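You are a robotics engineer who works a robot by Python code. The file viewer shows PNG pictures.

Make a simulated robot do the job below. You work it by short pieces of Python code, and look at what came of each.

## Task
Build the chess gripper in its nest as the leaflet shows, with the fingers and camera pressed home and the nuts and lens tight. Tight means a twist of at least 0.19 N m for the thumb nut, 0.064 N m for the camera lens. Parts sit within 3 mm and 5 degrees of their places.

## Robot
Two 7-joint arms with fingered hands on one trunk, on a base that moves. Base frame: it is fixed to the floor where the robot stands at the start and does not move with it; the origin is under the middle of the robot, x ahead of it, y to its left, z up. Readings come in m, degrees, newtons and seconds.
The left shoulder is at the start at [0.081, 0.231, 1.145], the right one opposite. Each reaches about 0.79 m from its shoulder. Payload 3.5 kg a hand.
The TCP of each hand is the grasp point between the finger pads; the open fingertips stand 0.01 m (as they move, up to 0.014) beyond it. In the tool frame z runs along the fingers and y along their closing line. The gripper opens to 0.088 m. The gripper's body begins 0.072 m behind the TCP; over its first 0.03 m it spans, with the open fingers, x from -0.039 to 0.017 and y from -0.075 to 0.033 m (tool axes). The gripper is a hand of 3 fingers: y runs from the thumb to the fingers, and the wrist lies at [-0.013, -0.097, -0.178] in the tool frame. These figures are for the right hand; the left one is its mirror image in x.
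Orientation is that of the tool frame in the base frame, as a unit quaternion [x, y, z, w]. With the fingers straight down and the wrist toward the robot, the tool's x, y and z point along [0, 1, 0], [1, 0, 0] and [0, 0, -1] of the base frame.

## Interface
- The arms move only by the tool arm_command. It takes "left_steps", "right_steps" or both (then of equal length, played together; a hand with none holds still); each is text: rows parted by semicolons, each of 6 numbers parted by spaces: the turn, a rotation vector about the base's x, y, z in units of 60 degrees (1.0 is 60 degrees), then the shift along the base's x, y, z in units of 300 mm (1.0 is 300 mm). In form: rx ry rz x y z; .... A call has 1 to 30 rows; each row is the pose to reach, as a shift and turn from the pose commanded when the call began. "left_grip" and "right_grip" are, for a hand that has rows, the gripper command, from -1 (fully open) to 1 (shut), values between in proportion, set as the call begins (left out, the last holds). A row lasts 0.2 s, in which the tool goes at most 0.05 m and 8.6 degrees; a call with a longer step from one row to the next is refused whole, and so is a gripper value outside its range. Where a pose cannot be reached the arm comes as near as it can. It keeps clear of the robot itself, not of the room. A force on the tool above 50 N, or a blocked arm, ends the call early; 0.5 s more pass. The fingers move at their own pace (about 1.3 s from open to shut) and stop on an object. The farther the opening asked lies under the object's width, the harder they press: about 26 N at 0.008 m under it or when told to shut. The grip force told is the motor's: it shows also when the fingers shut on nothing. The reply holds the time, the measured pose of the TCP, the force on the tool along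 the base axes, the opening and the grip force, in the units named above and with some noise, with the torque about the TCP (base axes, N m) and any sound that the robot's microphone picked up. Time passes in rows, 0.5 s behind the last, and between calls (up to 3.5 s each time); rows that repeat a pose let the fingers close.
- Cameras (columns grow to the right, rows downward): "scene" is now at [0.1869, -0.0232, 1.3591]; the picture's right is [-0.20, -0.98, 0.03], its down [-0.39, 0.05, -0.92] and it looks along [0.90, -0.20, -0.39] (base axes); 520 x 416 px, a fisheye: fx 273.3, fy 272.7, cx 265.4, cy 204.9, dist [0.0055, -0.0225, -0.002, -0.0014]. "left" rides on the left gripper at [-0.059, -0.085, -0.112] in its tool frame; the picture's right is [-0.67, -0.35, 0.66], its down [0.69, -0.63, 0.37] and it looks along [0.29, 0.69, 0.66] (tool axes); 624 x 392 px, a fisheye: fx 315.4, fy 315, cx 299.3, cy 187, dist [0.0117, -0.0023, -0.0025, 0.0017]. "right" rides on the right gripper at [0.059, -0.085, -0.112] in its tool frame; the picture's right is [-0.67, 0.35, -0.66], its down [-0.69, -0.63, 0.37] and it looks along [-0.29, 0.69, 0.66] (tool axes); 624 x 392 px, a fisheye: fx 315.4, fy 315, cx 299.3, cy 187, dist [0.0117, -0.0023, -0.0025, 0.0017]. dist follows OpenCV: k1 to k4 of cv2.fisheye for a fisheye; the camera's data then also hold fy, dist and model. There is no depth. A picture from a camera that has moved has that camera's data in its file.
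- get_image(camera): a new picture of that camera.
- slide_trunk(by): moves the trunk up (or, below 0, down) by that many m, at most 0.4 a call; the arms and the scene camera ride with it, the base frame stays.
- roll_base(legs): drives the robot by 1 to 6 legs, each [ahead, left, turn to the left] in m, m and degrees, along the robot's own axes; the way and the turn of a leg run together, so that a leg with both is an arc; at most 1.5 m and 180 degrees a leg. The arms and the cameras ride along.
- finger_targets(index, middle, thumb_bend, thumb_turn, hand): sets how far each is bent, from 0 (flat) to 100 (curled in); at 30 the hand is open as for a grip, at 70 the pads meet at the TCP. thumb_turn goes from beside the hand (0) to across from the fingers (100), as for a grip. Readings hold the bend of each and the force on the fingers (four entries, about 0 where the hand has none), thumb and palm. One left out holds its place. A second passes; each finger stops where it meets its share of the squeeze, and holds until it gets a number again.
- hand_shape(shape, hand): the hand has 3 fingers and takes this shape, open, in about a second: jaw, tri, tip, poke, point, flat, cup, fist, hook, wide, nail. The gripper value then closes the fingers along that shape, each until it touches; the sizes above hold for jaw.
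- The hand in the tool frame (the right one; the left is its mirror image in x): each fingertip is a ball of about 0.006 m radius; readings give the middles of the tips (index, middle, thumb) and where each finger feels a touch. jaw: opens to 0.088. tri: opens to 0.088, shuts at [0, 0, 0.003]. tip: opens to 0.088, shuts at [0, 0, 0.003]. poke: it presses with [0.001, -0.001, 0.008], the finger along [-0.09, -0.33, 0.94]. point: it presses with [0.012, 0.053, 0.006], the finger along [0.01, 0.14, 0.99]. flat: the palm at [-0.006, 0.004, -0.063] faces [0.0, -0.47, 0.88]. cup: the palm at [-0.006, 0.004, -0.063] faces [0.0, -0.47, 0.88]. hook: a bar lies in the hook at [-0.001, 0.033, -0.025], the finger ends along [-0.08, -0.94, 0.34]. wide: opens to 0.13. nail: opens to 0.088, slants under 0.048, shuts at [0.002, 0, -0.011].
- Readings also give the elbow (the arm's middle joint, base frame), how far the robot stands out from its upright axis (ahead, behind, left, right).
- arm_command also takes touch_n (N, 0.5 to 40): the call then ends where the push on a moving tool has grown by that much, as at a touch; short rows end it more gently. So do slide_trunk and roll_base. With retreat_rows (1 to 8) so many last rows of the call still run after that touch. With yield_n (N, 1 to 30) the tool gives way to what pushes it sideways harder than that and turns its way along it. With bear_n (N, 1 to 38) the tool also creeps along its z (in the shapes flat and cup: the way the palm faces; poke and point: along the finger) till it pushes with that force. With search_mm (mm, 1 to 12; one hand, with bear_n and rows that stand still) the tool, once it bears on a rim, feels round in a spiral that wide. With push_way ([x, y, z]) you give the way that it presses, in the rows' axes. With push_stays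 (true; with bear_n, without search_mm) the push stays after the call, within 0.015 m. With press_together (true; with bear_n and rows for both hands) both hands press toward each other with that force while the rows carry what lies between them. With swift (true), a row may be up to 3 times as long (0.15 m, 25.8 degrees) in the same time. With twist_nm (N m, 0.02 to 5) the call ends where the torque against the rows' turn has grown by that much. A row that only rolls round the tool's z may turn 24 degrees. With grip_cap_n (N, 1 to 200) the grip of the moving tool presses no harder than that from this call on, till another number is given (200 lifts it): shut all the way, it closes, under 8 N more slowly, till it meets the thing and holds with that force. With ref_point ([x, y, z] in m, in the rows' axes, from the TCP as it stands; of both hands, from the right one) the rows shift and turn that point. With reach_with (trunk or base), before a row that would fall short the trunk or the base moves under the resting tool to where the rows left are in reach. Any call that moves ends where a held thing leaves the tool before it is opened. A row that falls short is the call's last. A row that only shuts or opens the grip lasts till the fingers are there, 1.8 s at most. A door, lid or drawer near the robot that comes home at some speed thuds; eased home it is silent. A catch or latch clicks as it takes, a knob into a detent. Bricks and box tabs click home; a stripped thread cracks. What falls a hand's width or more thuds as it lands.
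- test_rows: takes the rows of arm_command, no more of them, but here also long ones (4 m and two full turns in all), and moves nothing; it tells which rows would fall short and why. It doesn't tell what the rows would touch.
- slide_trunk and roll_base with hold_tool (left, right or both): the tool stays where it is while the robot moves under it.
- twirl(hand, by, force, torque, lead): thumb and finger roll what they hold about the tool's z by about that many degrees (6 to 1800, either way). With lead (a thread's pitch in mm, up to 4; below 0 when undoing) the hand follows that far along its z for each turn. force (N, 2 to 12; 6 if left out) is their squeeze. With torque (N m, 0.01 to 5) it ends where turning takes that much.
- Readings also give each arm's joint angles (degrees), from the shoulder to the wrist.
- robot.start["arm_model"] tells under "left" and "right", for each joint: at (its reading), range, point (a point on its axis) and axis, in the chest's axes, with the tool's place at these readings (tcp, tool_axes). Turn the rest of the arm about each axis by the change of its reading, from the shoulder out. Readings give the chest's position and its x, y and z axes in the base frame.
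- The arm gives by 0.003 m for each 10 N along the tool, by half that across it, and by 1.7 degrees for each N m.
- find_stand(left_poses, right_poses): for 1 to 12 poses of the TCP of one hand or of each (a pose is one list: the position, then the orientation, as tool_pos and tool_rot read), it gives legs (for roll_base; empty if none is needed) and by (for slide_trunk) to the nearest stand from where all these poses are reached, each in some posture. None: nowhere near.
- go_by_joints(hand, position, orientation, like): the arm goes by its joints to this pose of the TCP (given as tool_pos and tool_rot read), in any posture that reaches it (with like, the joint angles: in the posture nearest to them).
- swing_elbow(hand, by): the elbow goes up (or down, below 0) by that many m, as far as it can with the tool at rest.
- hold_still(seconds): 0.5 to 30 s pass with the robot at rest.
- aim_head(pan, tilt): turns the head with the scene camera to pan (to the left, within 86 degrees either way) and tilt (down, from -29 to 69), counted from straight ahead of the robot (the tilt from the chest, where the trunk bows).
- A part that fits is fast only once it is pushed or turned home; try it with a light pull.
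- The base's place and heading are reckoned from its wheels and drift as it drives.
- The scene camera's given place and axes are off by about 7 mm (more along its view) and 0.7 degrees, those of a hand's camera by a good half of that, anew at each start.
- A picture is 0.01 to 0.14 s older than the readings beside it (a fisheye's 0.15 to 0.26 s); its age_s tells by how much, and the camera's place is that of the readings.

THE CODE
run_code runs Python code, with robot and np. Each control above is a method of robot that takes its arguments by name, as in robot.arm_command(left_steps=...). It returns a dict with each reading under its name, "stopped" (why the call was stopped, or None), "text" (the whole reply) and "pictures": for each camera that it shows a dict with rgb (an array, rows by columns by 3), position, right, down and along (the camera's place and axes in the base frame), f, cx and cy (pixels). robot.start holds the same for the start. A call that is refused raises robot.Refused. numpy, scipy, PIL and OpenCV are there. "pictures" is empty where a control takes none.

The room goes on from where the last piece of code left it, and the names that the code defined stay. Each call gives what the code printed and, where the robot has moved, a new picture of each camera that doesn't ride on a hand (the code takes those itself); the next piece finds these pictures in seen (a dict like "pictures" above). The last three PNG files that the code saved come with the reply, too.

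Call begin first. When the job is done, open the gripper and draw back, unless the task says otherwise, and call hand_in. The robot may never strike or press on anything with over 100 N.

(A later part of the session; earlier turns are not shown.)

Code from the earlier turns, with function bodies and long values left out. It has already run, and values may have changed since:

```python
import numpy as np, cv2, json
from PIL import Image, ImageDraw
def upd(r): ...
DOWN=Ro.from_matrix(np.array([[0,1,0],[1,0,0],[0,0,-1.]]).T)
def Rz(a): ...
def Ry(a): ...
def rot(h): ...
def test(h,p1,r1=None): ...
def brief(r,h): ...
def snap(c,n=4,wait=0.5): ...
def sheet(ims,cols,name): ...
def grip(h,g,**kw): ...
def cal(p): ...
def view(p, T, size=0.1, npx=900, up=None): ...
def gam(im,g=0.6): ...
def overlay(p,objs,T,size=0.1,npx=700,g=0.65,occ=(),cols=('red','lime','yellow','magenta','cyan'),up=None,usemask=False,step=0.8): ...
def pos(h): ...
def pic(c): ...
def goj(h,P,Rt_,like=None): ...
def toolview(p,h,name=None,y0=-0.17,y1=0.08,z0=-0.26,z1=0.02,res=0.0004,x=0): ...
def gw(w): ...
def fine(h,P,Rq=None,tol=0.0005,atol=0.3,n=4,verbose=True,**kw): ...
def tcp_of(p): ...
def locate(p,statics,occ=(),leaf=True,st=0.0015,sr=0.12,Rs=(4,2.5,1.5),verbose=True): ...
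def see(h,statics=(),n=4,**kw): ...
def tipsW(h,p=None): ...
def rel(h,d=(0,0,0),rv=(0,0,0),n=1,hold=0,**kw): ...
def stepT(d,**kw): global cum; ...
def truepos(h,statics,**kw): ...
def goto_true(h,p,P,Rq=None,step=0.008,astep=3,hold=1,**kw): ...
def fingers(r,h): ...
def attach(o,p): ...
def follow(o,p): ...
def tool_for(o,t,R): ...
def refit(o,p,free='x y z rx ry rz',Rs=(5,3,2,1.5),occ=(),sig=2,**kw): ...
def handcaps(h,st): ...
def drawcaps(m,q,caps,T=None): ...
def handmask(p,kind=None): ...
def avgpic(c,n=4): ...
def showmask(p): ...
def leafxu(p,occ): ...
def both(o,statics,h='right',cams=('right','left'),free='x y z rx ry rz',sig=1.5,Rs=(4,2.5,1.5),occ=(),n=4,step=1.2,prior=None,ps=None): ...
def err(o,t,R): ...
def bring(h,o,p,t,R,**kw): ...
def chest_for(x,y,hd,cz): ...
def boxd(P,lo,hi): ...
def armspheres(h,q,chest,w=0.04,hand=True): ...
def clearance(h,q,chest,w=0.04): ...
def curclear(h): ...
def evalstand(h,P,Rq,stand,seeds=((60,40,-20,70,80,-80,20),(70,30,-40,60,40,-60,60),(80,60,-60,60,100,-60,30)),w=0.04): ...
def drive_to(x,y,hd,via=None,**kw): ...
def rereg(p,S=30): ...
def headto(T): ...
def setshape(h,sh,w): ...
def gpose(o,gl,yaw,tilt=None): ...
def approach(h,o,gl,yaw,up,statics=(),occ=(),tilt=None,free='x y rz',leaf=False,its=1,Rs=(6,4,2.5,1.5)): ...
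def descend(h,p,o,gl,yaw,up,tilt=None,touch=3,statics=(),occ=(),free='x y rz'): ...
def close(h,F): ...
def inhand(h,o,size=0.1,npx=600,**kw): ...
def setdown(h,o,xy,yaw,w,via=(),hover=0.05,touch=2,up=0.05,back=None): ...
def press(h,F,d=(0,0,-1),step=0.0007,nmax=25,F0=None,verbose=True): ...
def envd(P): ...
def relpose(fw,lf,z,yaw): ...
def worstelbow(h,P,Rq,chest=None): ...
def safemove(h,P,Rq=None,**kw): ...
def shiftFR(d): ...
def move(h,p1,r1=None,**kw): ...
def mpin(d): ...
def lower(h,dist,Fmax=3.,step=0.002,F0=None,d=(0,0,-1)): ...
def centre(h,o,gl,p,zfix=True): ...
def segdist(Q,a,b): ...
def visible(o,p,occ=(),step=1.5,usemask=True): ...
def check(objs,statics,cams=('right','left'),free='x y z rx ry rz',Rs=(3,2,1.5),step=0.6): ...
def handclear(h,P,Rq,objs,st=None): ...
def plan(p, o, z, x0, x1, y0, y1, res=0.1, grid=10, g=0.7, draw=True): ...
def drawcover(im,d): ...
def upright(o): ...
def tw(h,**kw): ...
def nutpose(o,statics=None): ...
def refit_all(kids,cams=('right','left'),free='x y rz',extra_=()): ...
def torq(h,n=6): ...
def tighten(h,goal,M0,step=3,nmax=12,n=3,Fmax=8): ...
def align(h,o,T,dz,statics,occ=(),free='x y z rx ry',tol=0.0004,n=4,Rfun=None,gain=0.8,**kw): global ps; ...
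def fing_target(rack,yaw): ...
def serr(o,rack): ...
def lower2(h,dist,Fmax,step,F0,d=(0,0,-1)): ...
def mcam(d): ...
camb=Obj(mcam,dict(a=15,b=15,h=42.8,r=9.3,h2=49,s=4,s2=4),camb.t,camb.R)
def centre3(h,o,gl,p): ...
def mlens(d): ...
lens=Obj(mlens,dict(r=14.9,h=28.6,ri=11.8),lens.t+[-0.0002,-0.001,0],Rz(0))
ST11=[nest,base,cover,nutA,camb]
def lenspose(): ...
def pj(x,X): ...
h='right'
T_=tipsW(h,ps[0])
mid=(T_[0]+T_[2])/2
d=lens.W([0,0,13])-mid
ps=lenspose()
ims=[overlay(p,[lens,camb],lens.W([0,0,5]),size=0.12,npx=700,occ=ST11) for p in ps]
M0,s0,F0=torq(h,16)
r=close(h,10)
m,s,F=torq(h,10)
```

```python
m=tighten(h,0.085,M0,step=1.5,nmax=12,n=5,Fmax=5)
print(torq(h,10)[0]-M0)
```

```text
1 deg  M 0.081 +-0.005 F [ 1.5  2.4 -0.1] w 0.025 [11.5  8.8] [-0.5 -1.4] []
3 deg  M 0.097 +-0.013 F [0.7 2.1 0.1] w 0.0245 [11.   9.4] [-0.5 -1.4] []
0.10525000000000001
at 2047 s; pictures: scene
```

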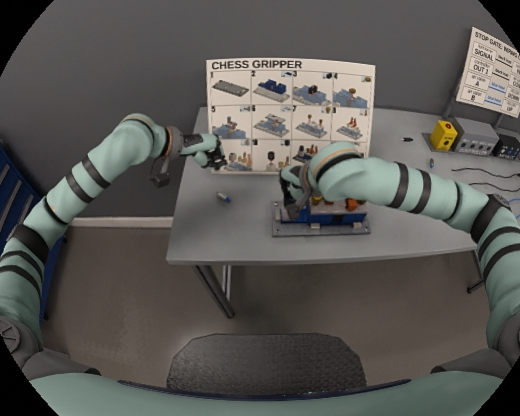

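```python
r=rel(h,rv=[0,0,2.0],n=1,hold=1);m,s,F=torq(h,4);print(m-M0,s,F)
r=grip(h,gw(0.046),grip_cap_n=200);brief(r,h);fingers(r,h)
m,s,F=torq(h,4);print(m-M0,s,F)
r=rel(h,[0,0,0.045],n=6,hold=1,touch_n=3);brief(r,h)
ps=lenspose()
ims=[overlay(p,[lens,camb],lens.W([0,0,5]),size=0.12,npx=700,occ=ST11) for p in ps]
sheet(ims,2,'a.png')
```

```text
0.09125 0.0040824829046386315 [ 2.5054  0.9186 -0.0225]
r t 2051.7 pos [ 0.1082 -0.281   0.9305] ypr [28.7 -0.1  0. ] F [ 0.6  0.1 -0.6] M [-0.    0.02  0.01] w 0.0462 ff 0.0 q [57, 43, -60, 116, 63, -85, 77] stop None
    > stops so far: 1
   fingers [0.0, 0.1, 0.0, 0.0, 0.0, 0.1] [[-0.0005, 0.0286, 0.0041], [-0.0084, -0.003, -0.0389], [0.0005, -0.0311, 0.0031]] [48.0, 93.0, 49.0, 100.0]
0.00125 0.009128709291752768 [-0.0385 -0.1088  0.12  ]
r t 2055.9 pos [ 0.1098 -0.2818  0.9742] ypr [28.8 -0.1  0. ] F [-0.6  0.1 -0.3] M [-0.   -0.01 -0.01] w 0.0463 ff 0.0 q [62, 45, -58, 119, 71, -89, 80] stop None
    > stops so far: 1
loc right leaf 56 dP [-0.1  2.1 -0.2] dR [ 0.02 -0.14 -0.04]
loc left leaf 153 dP [-3.9  1.6  1.5] dR [ 0.03 -0.1   0.15]
fit n 5983 med 0.46 x+0.71±0.14; y-0.24±0.15; z-0.07±0.12; rx-0.36±0.36; ry-3.01±0.40
    t [ 0.1089 -0.2806  0.9143] ypr [ 0.01 -3.01 -0.36]
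    cam [[0.0, 0.1, 0.0], [0.5, 0.1, -0.2]]
lens in camera [-1.12  0.56 45.43] top [ 0.37  0.37 73.79] tips [[27.5, 15.0, 54.7], [5.7, -7.5, 98.6], [-25.2, -12.8, 58.0]]
at 2057 s; pictures: scene, a.png
```

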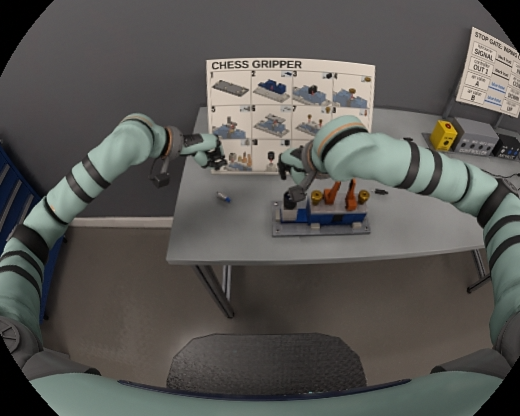

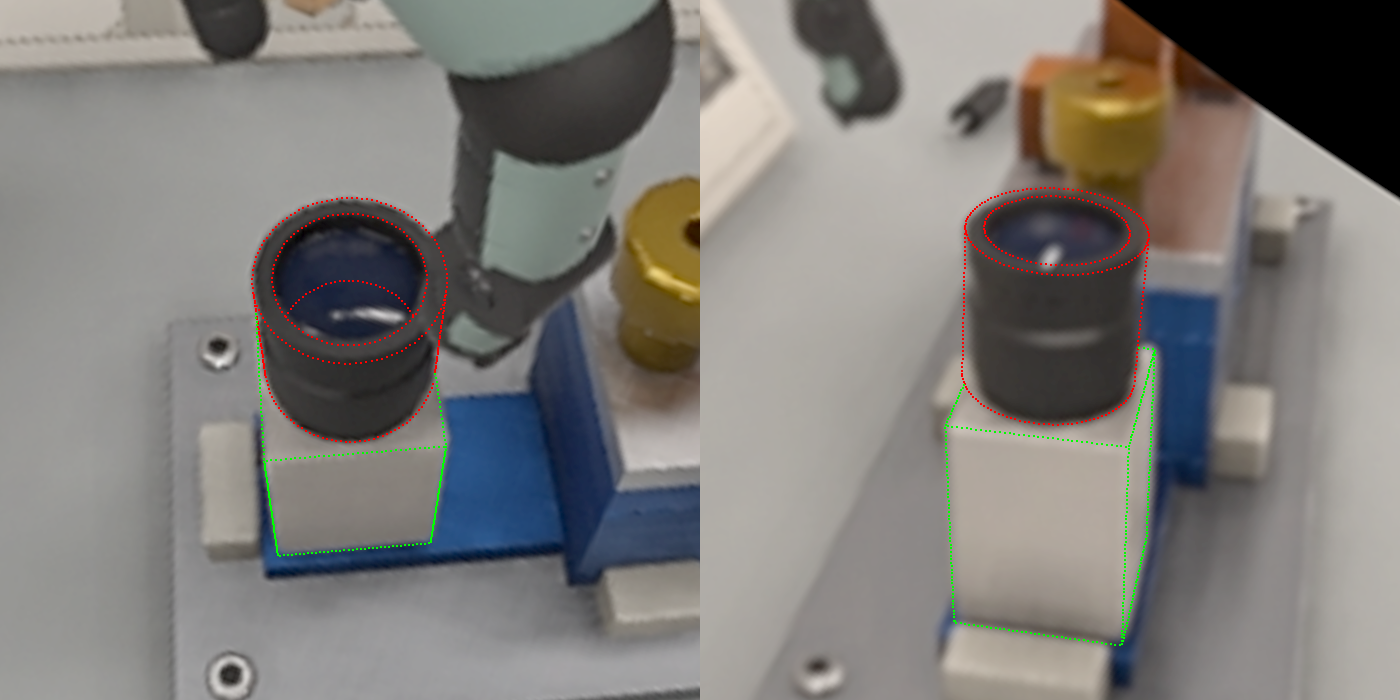

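```python
r=move(h,np.array([0.105,-0.281,1.05]),rot(h))
r=move(h,np.array([0.06,-0.33,1.04]),Rz(-10)*Ry(-15)*DOWN)
p=see('right',ST11,occ=ST11)
pl=see('left',ST11,occ=ST11)
a=gam(view(p,[0.108,-0.375,0.92],size=(0.32,0.22),npx=1400),0.7)
a.save('a.png')
b=gam(view(pl,[0.108,-0.33,0.92],size=(0.2,0.18),npx=900),0.7);b.save('b.png')
Image.fromarray(p['rgb'].astype(np.uint8)).resize((1248,784)).save('c.png')
```

```text
r t 2058.0 pos [ 0.1042 -0.2795  1.0519] ypr [28.7 -0.1  0. ] F [-0.5 -0.8  0.4] M [-0.01  0.02  0.02] w 0.0466 ff 0.1 q [72, 48, -55, 121, 85, -96, 84] stop None
    > stops so far: 1
   err mm [-0.8  1.5  1.9] deg 0.0
r t 2059.9 pos [ 0.0607 -0.3302  1.0391] ypr [ -9.9 -15.1   0. ] F [-0.2  0.4 -0.5] M [0.   0.01 0.01] w 0.0466 ff 0.0 q [81, 48, -75, 140, 90, -141, 165] stop None
    > stops so far: 1
   err mm [ 0.7 -0.2 -0.9] deg 0.19
loc right leaf 175 dP [1.1 1.9 0. ] dR [-0.05 -0.02 -0.07]
loc left leaf 153 dP [-4.1  1.7  1.7] dR [ 0.06 -0.07  0.17]
at 2061 s; pictures: scene, a.png, b.png, c.png
```

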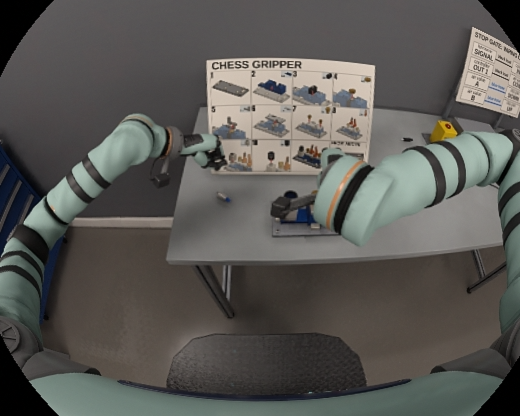

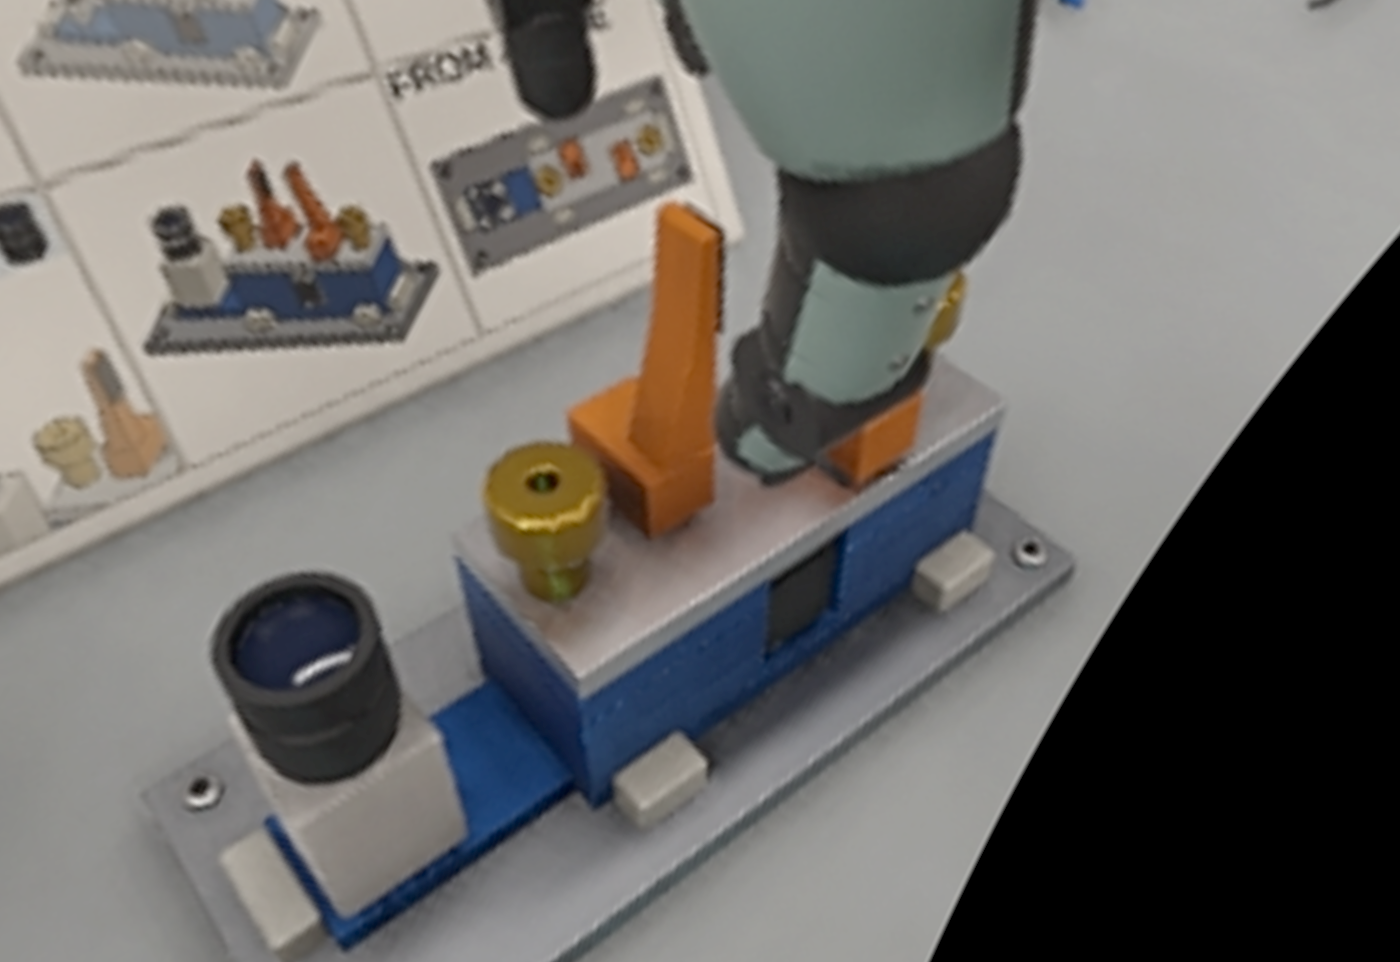

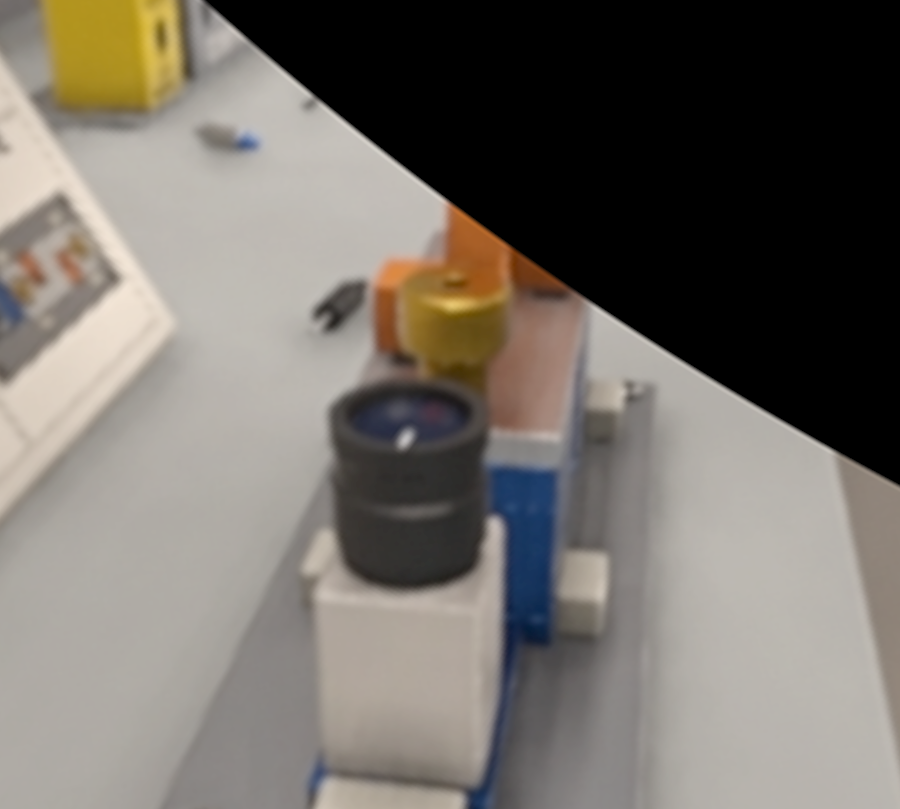

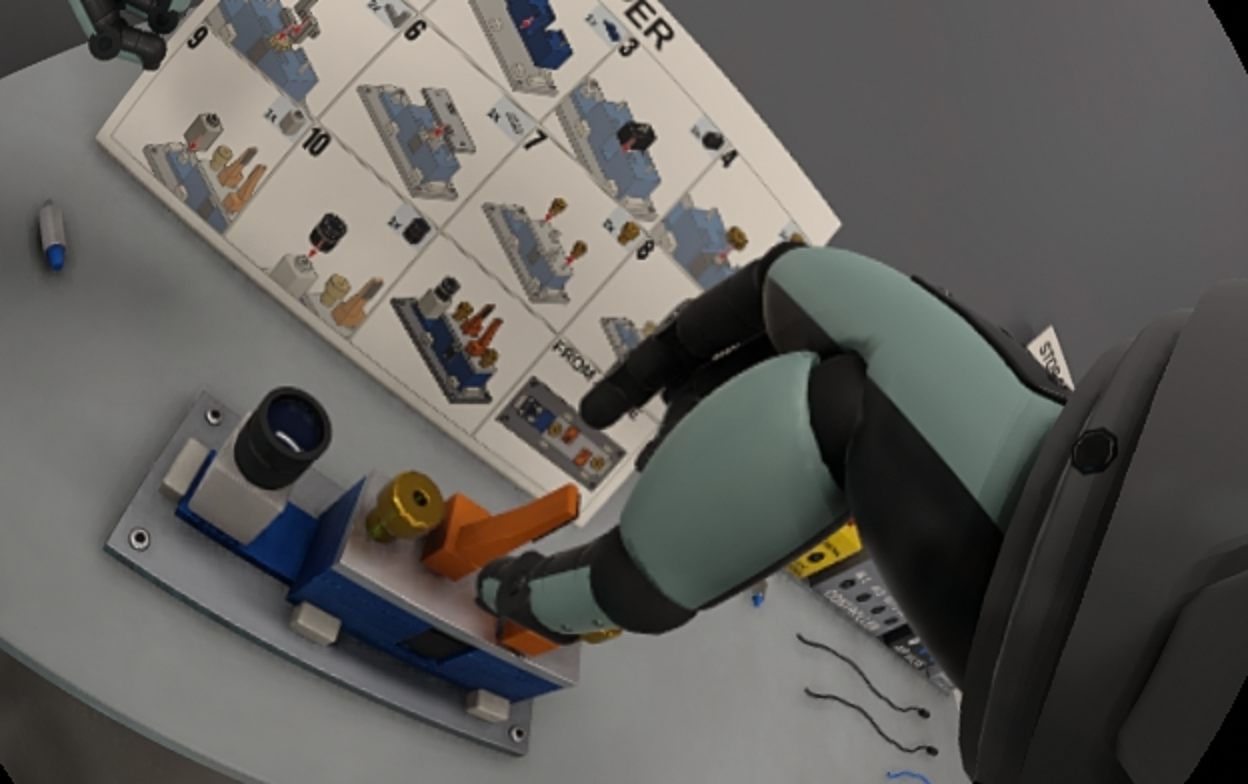

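```python
r=move(h,np.array([0.105,-0.30,1.07]),Rz(29)*DOWN)
test(h,np.array([0.08,-0.60,1.10]),Rz(30)*Ry(-10)*DOWN)
safemove(h,np.array([0.08,-0.60,1.10]),Rz(30)*Ry(-10)*DOWN)
safemove('left',np.array([0.14,-0.03,1.02]),rot('left'))
safemove('left',np.array([0.06,0.08,1.09]),Rz(-40)*Ry(-15)*DOWN)
print(pos('left'),pos('right'))
```

```text
r t 2062.7 pos [ 0.1027 -0.302   1.0701] ypr [29.1 -0.2  0.5] F [-0.6  0.6 -0.6] M [ 0.01 -0.    0.  ] w 0.0466 ff 0.1 q [71, 53, -51, 123, 89, -96, 81] stop None
    > stops so far: 1
   err mm [-2.3 -2.   0.1] deg 0.49
right [ 0.079 -0.6    1.1  ] q [ 26. 121. -32. 119. 142. -28. -21.] elbow [-0.29 -0.73  1.35] worst (0.202, 'leaf', 'knuckle')
left [ 0.138 -0.032  1.02 ] q [ 39.  67. -29. 111. 108. -58.  -5.] elbow [-0.16  0.27  1.13] worst (0.123, 'leaf', 'knuckle')
left [0.059 0.08  1.09 ] q [-10.  94.  18. 125. 116. -46.   1.] elbow [-0.3   0.31  1.23] worst (0.194, 'rib', 'knuckle')
[0.0592 0.08   1.0896] [ 0.0788 -0.5993  1.1011]
at 2080 s; pictures: scene
```

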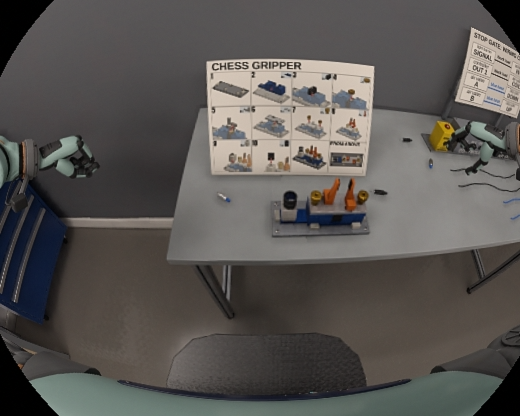

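```python
for hh in ('left','right'):
    upd(robot.hand_shape(shape='jaw',hand=hh));r=grip(hh,-1,grip_cap_n=200);brief(r,hh)
upd(robot.hold_still(seconds=3))
ps_=cal(snap('scene',8))
a=gam(view(ps_,[0.13,-0.38,0.92],size=(0.42,0.30),npx=1200),0.75);a.save('a.png')
pr=cal(snap('right',4))
Image.fromarray(pr['rgb'].astype(np.uint8)).resize((1248,784)).save('b.png')
```

```text
l t 2081.3 pos [0.0592 0.0795 1.0898] ypr [-39.9 -14.9  -0.2] F [ 0.1 -0.1 -0. ] M [ 0.   -0.02 -0.01] w 0.0863 ff 0.1 q [-10, 93, 18, 124, 116, -46, 1] stop None
    > stops so far: 1
r t 2082.8 pos [ 0.0787 -0.5994  1.1013] ypr [ 29.9 -10.1   0. ] F [-0.4  0.1 -0.3] M [ 0.01  0.02 -0.01] w 0.0825 ff 0.0 q [25, 120, -31, 118, 141, -28, -20] stop None
    > stops so far: 1
at 2087 s; pictures: scene, a.png, b.png
```

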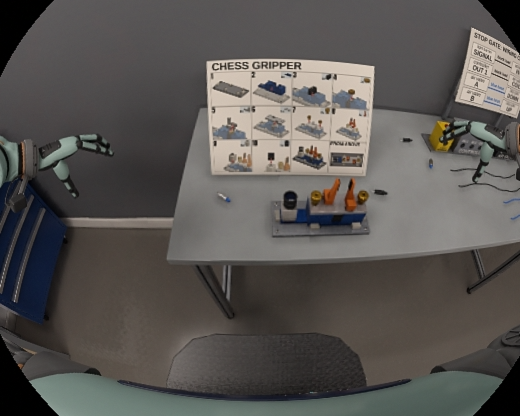

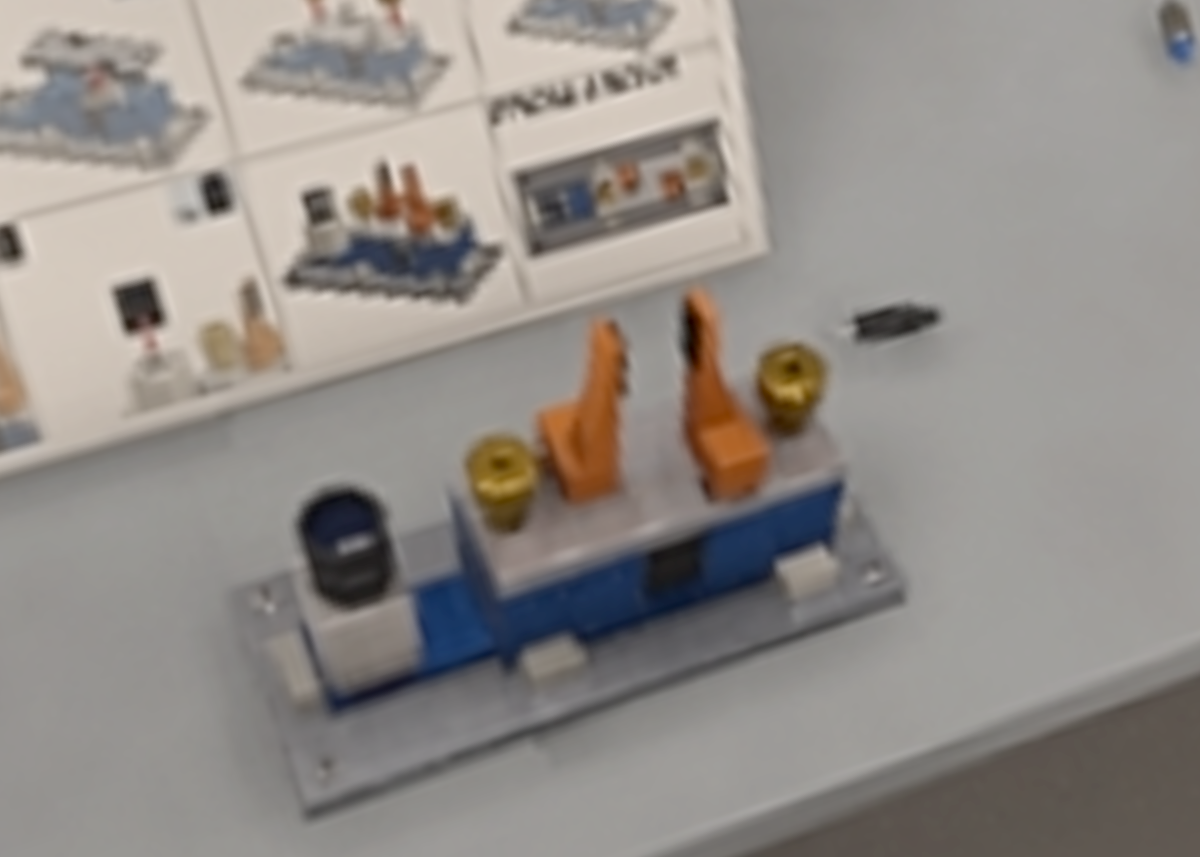

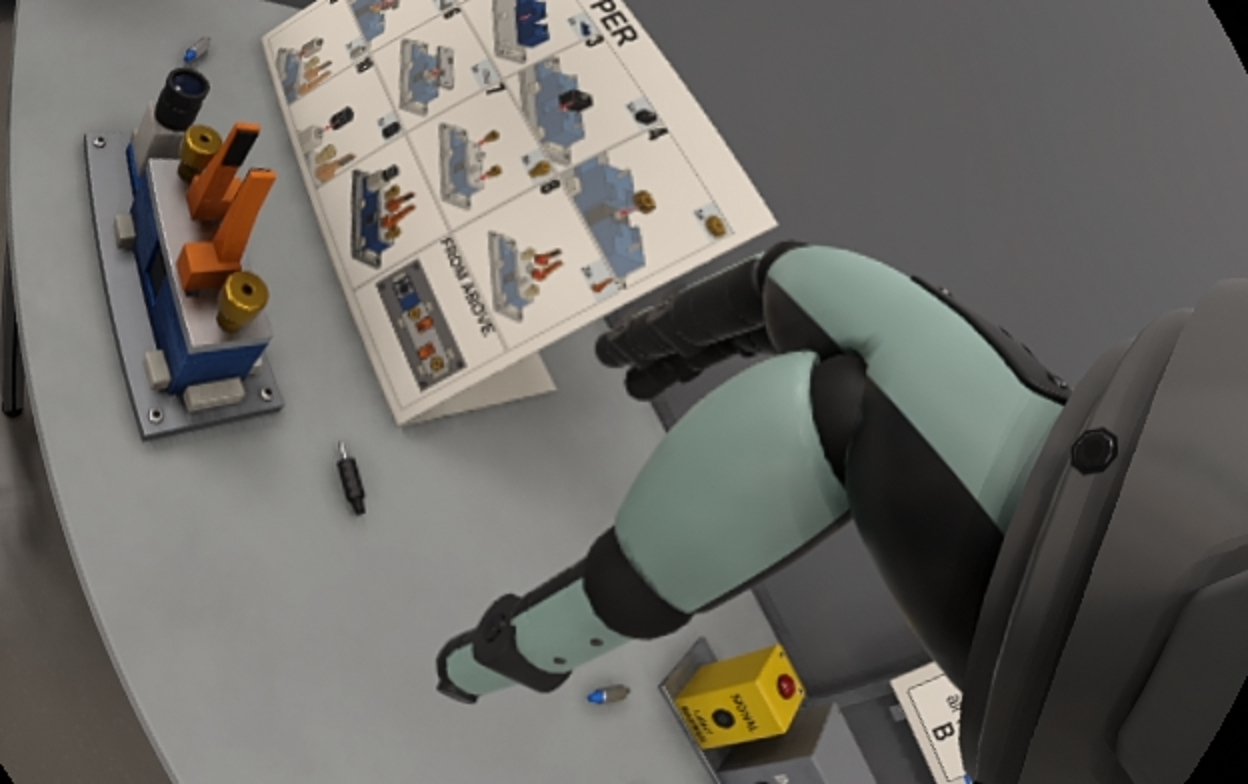

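Request:
hand_in()

```text
Handed in.
```

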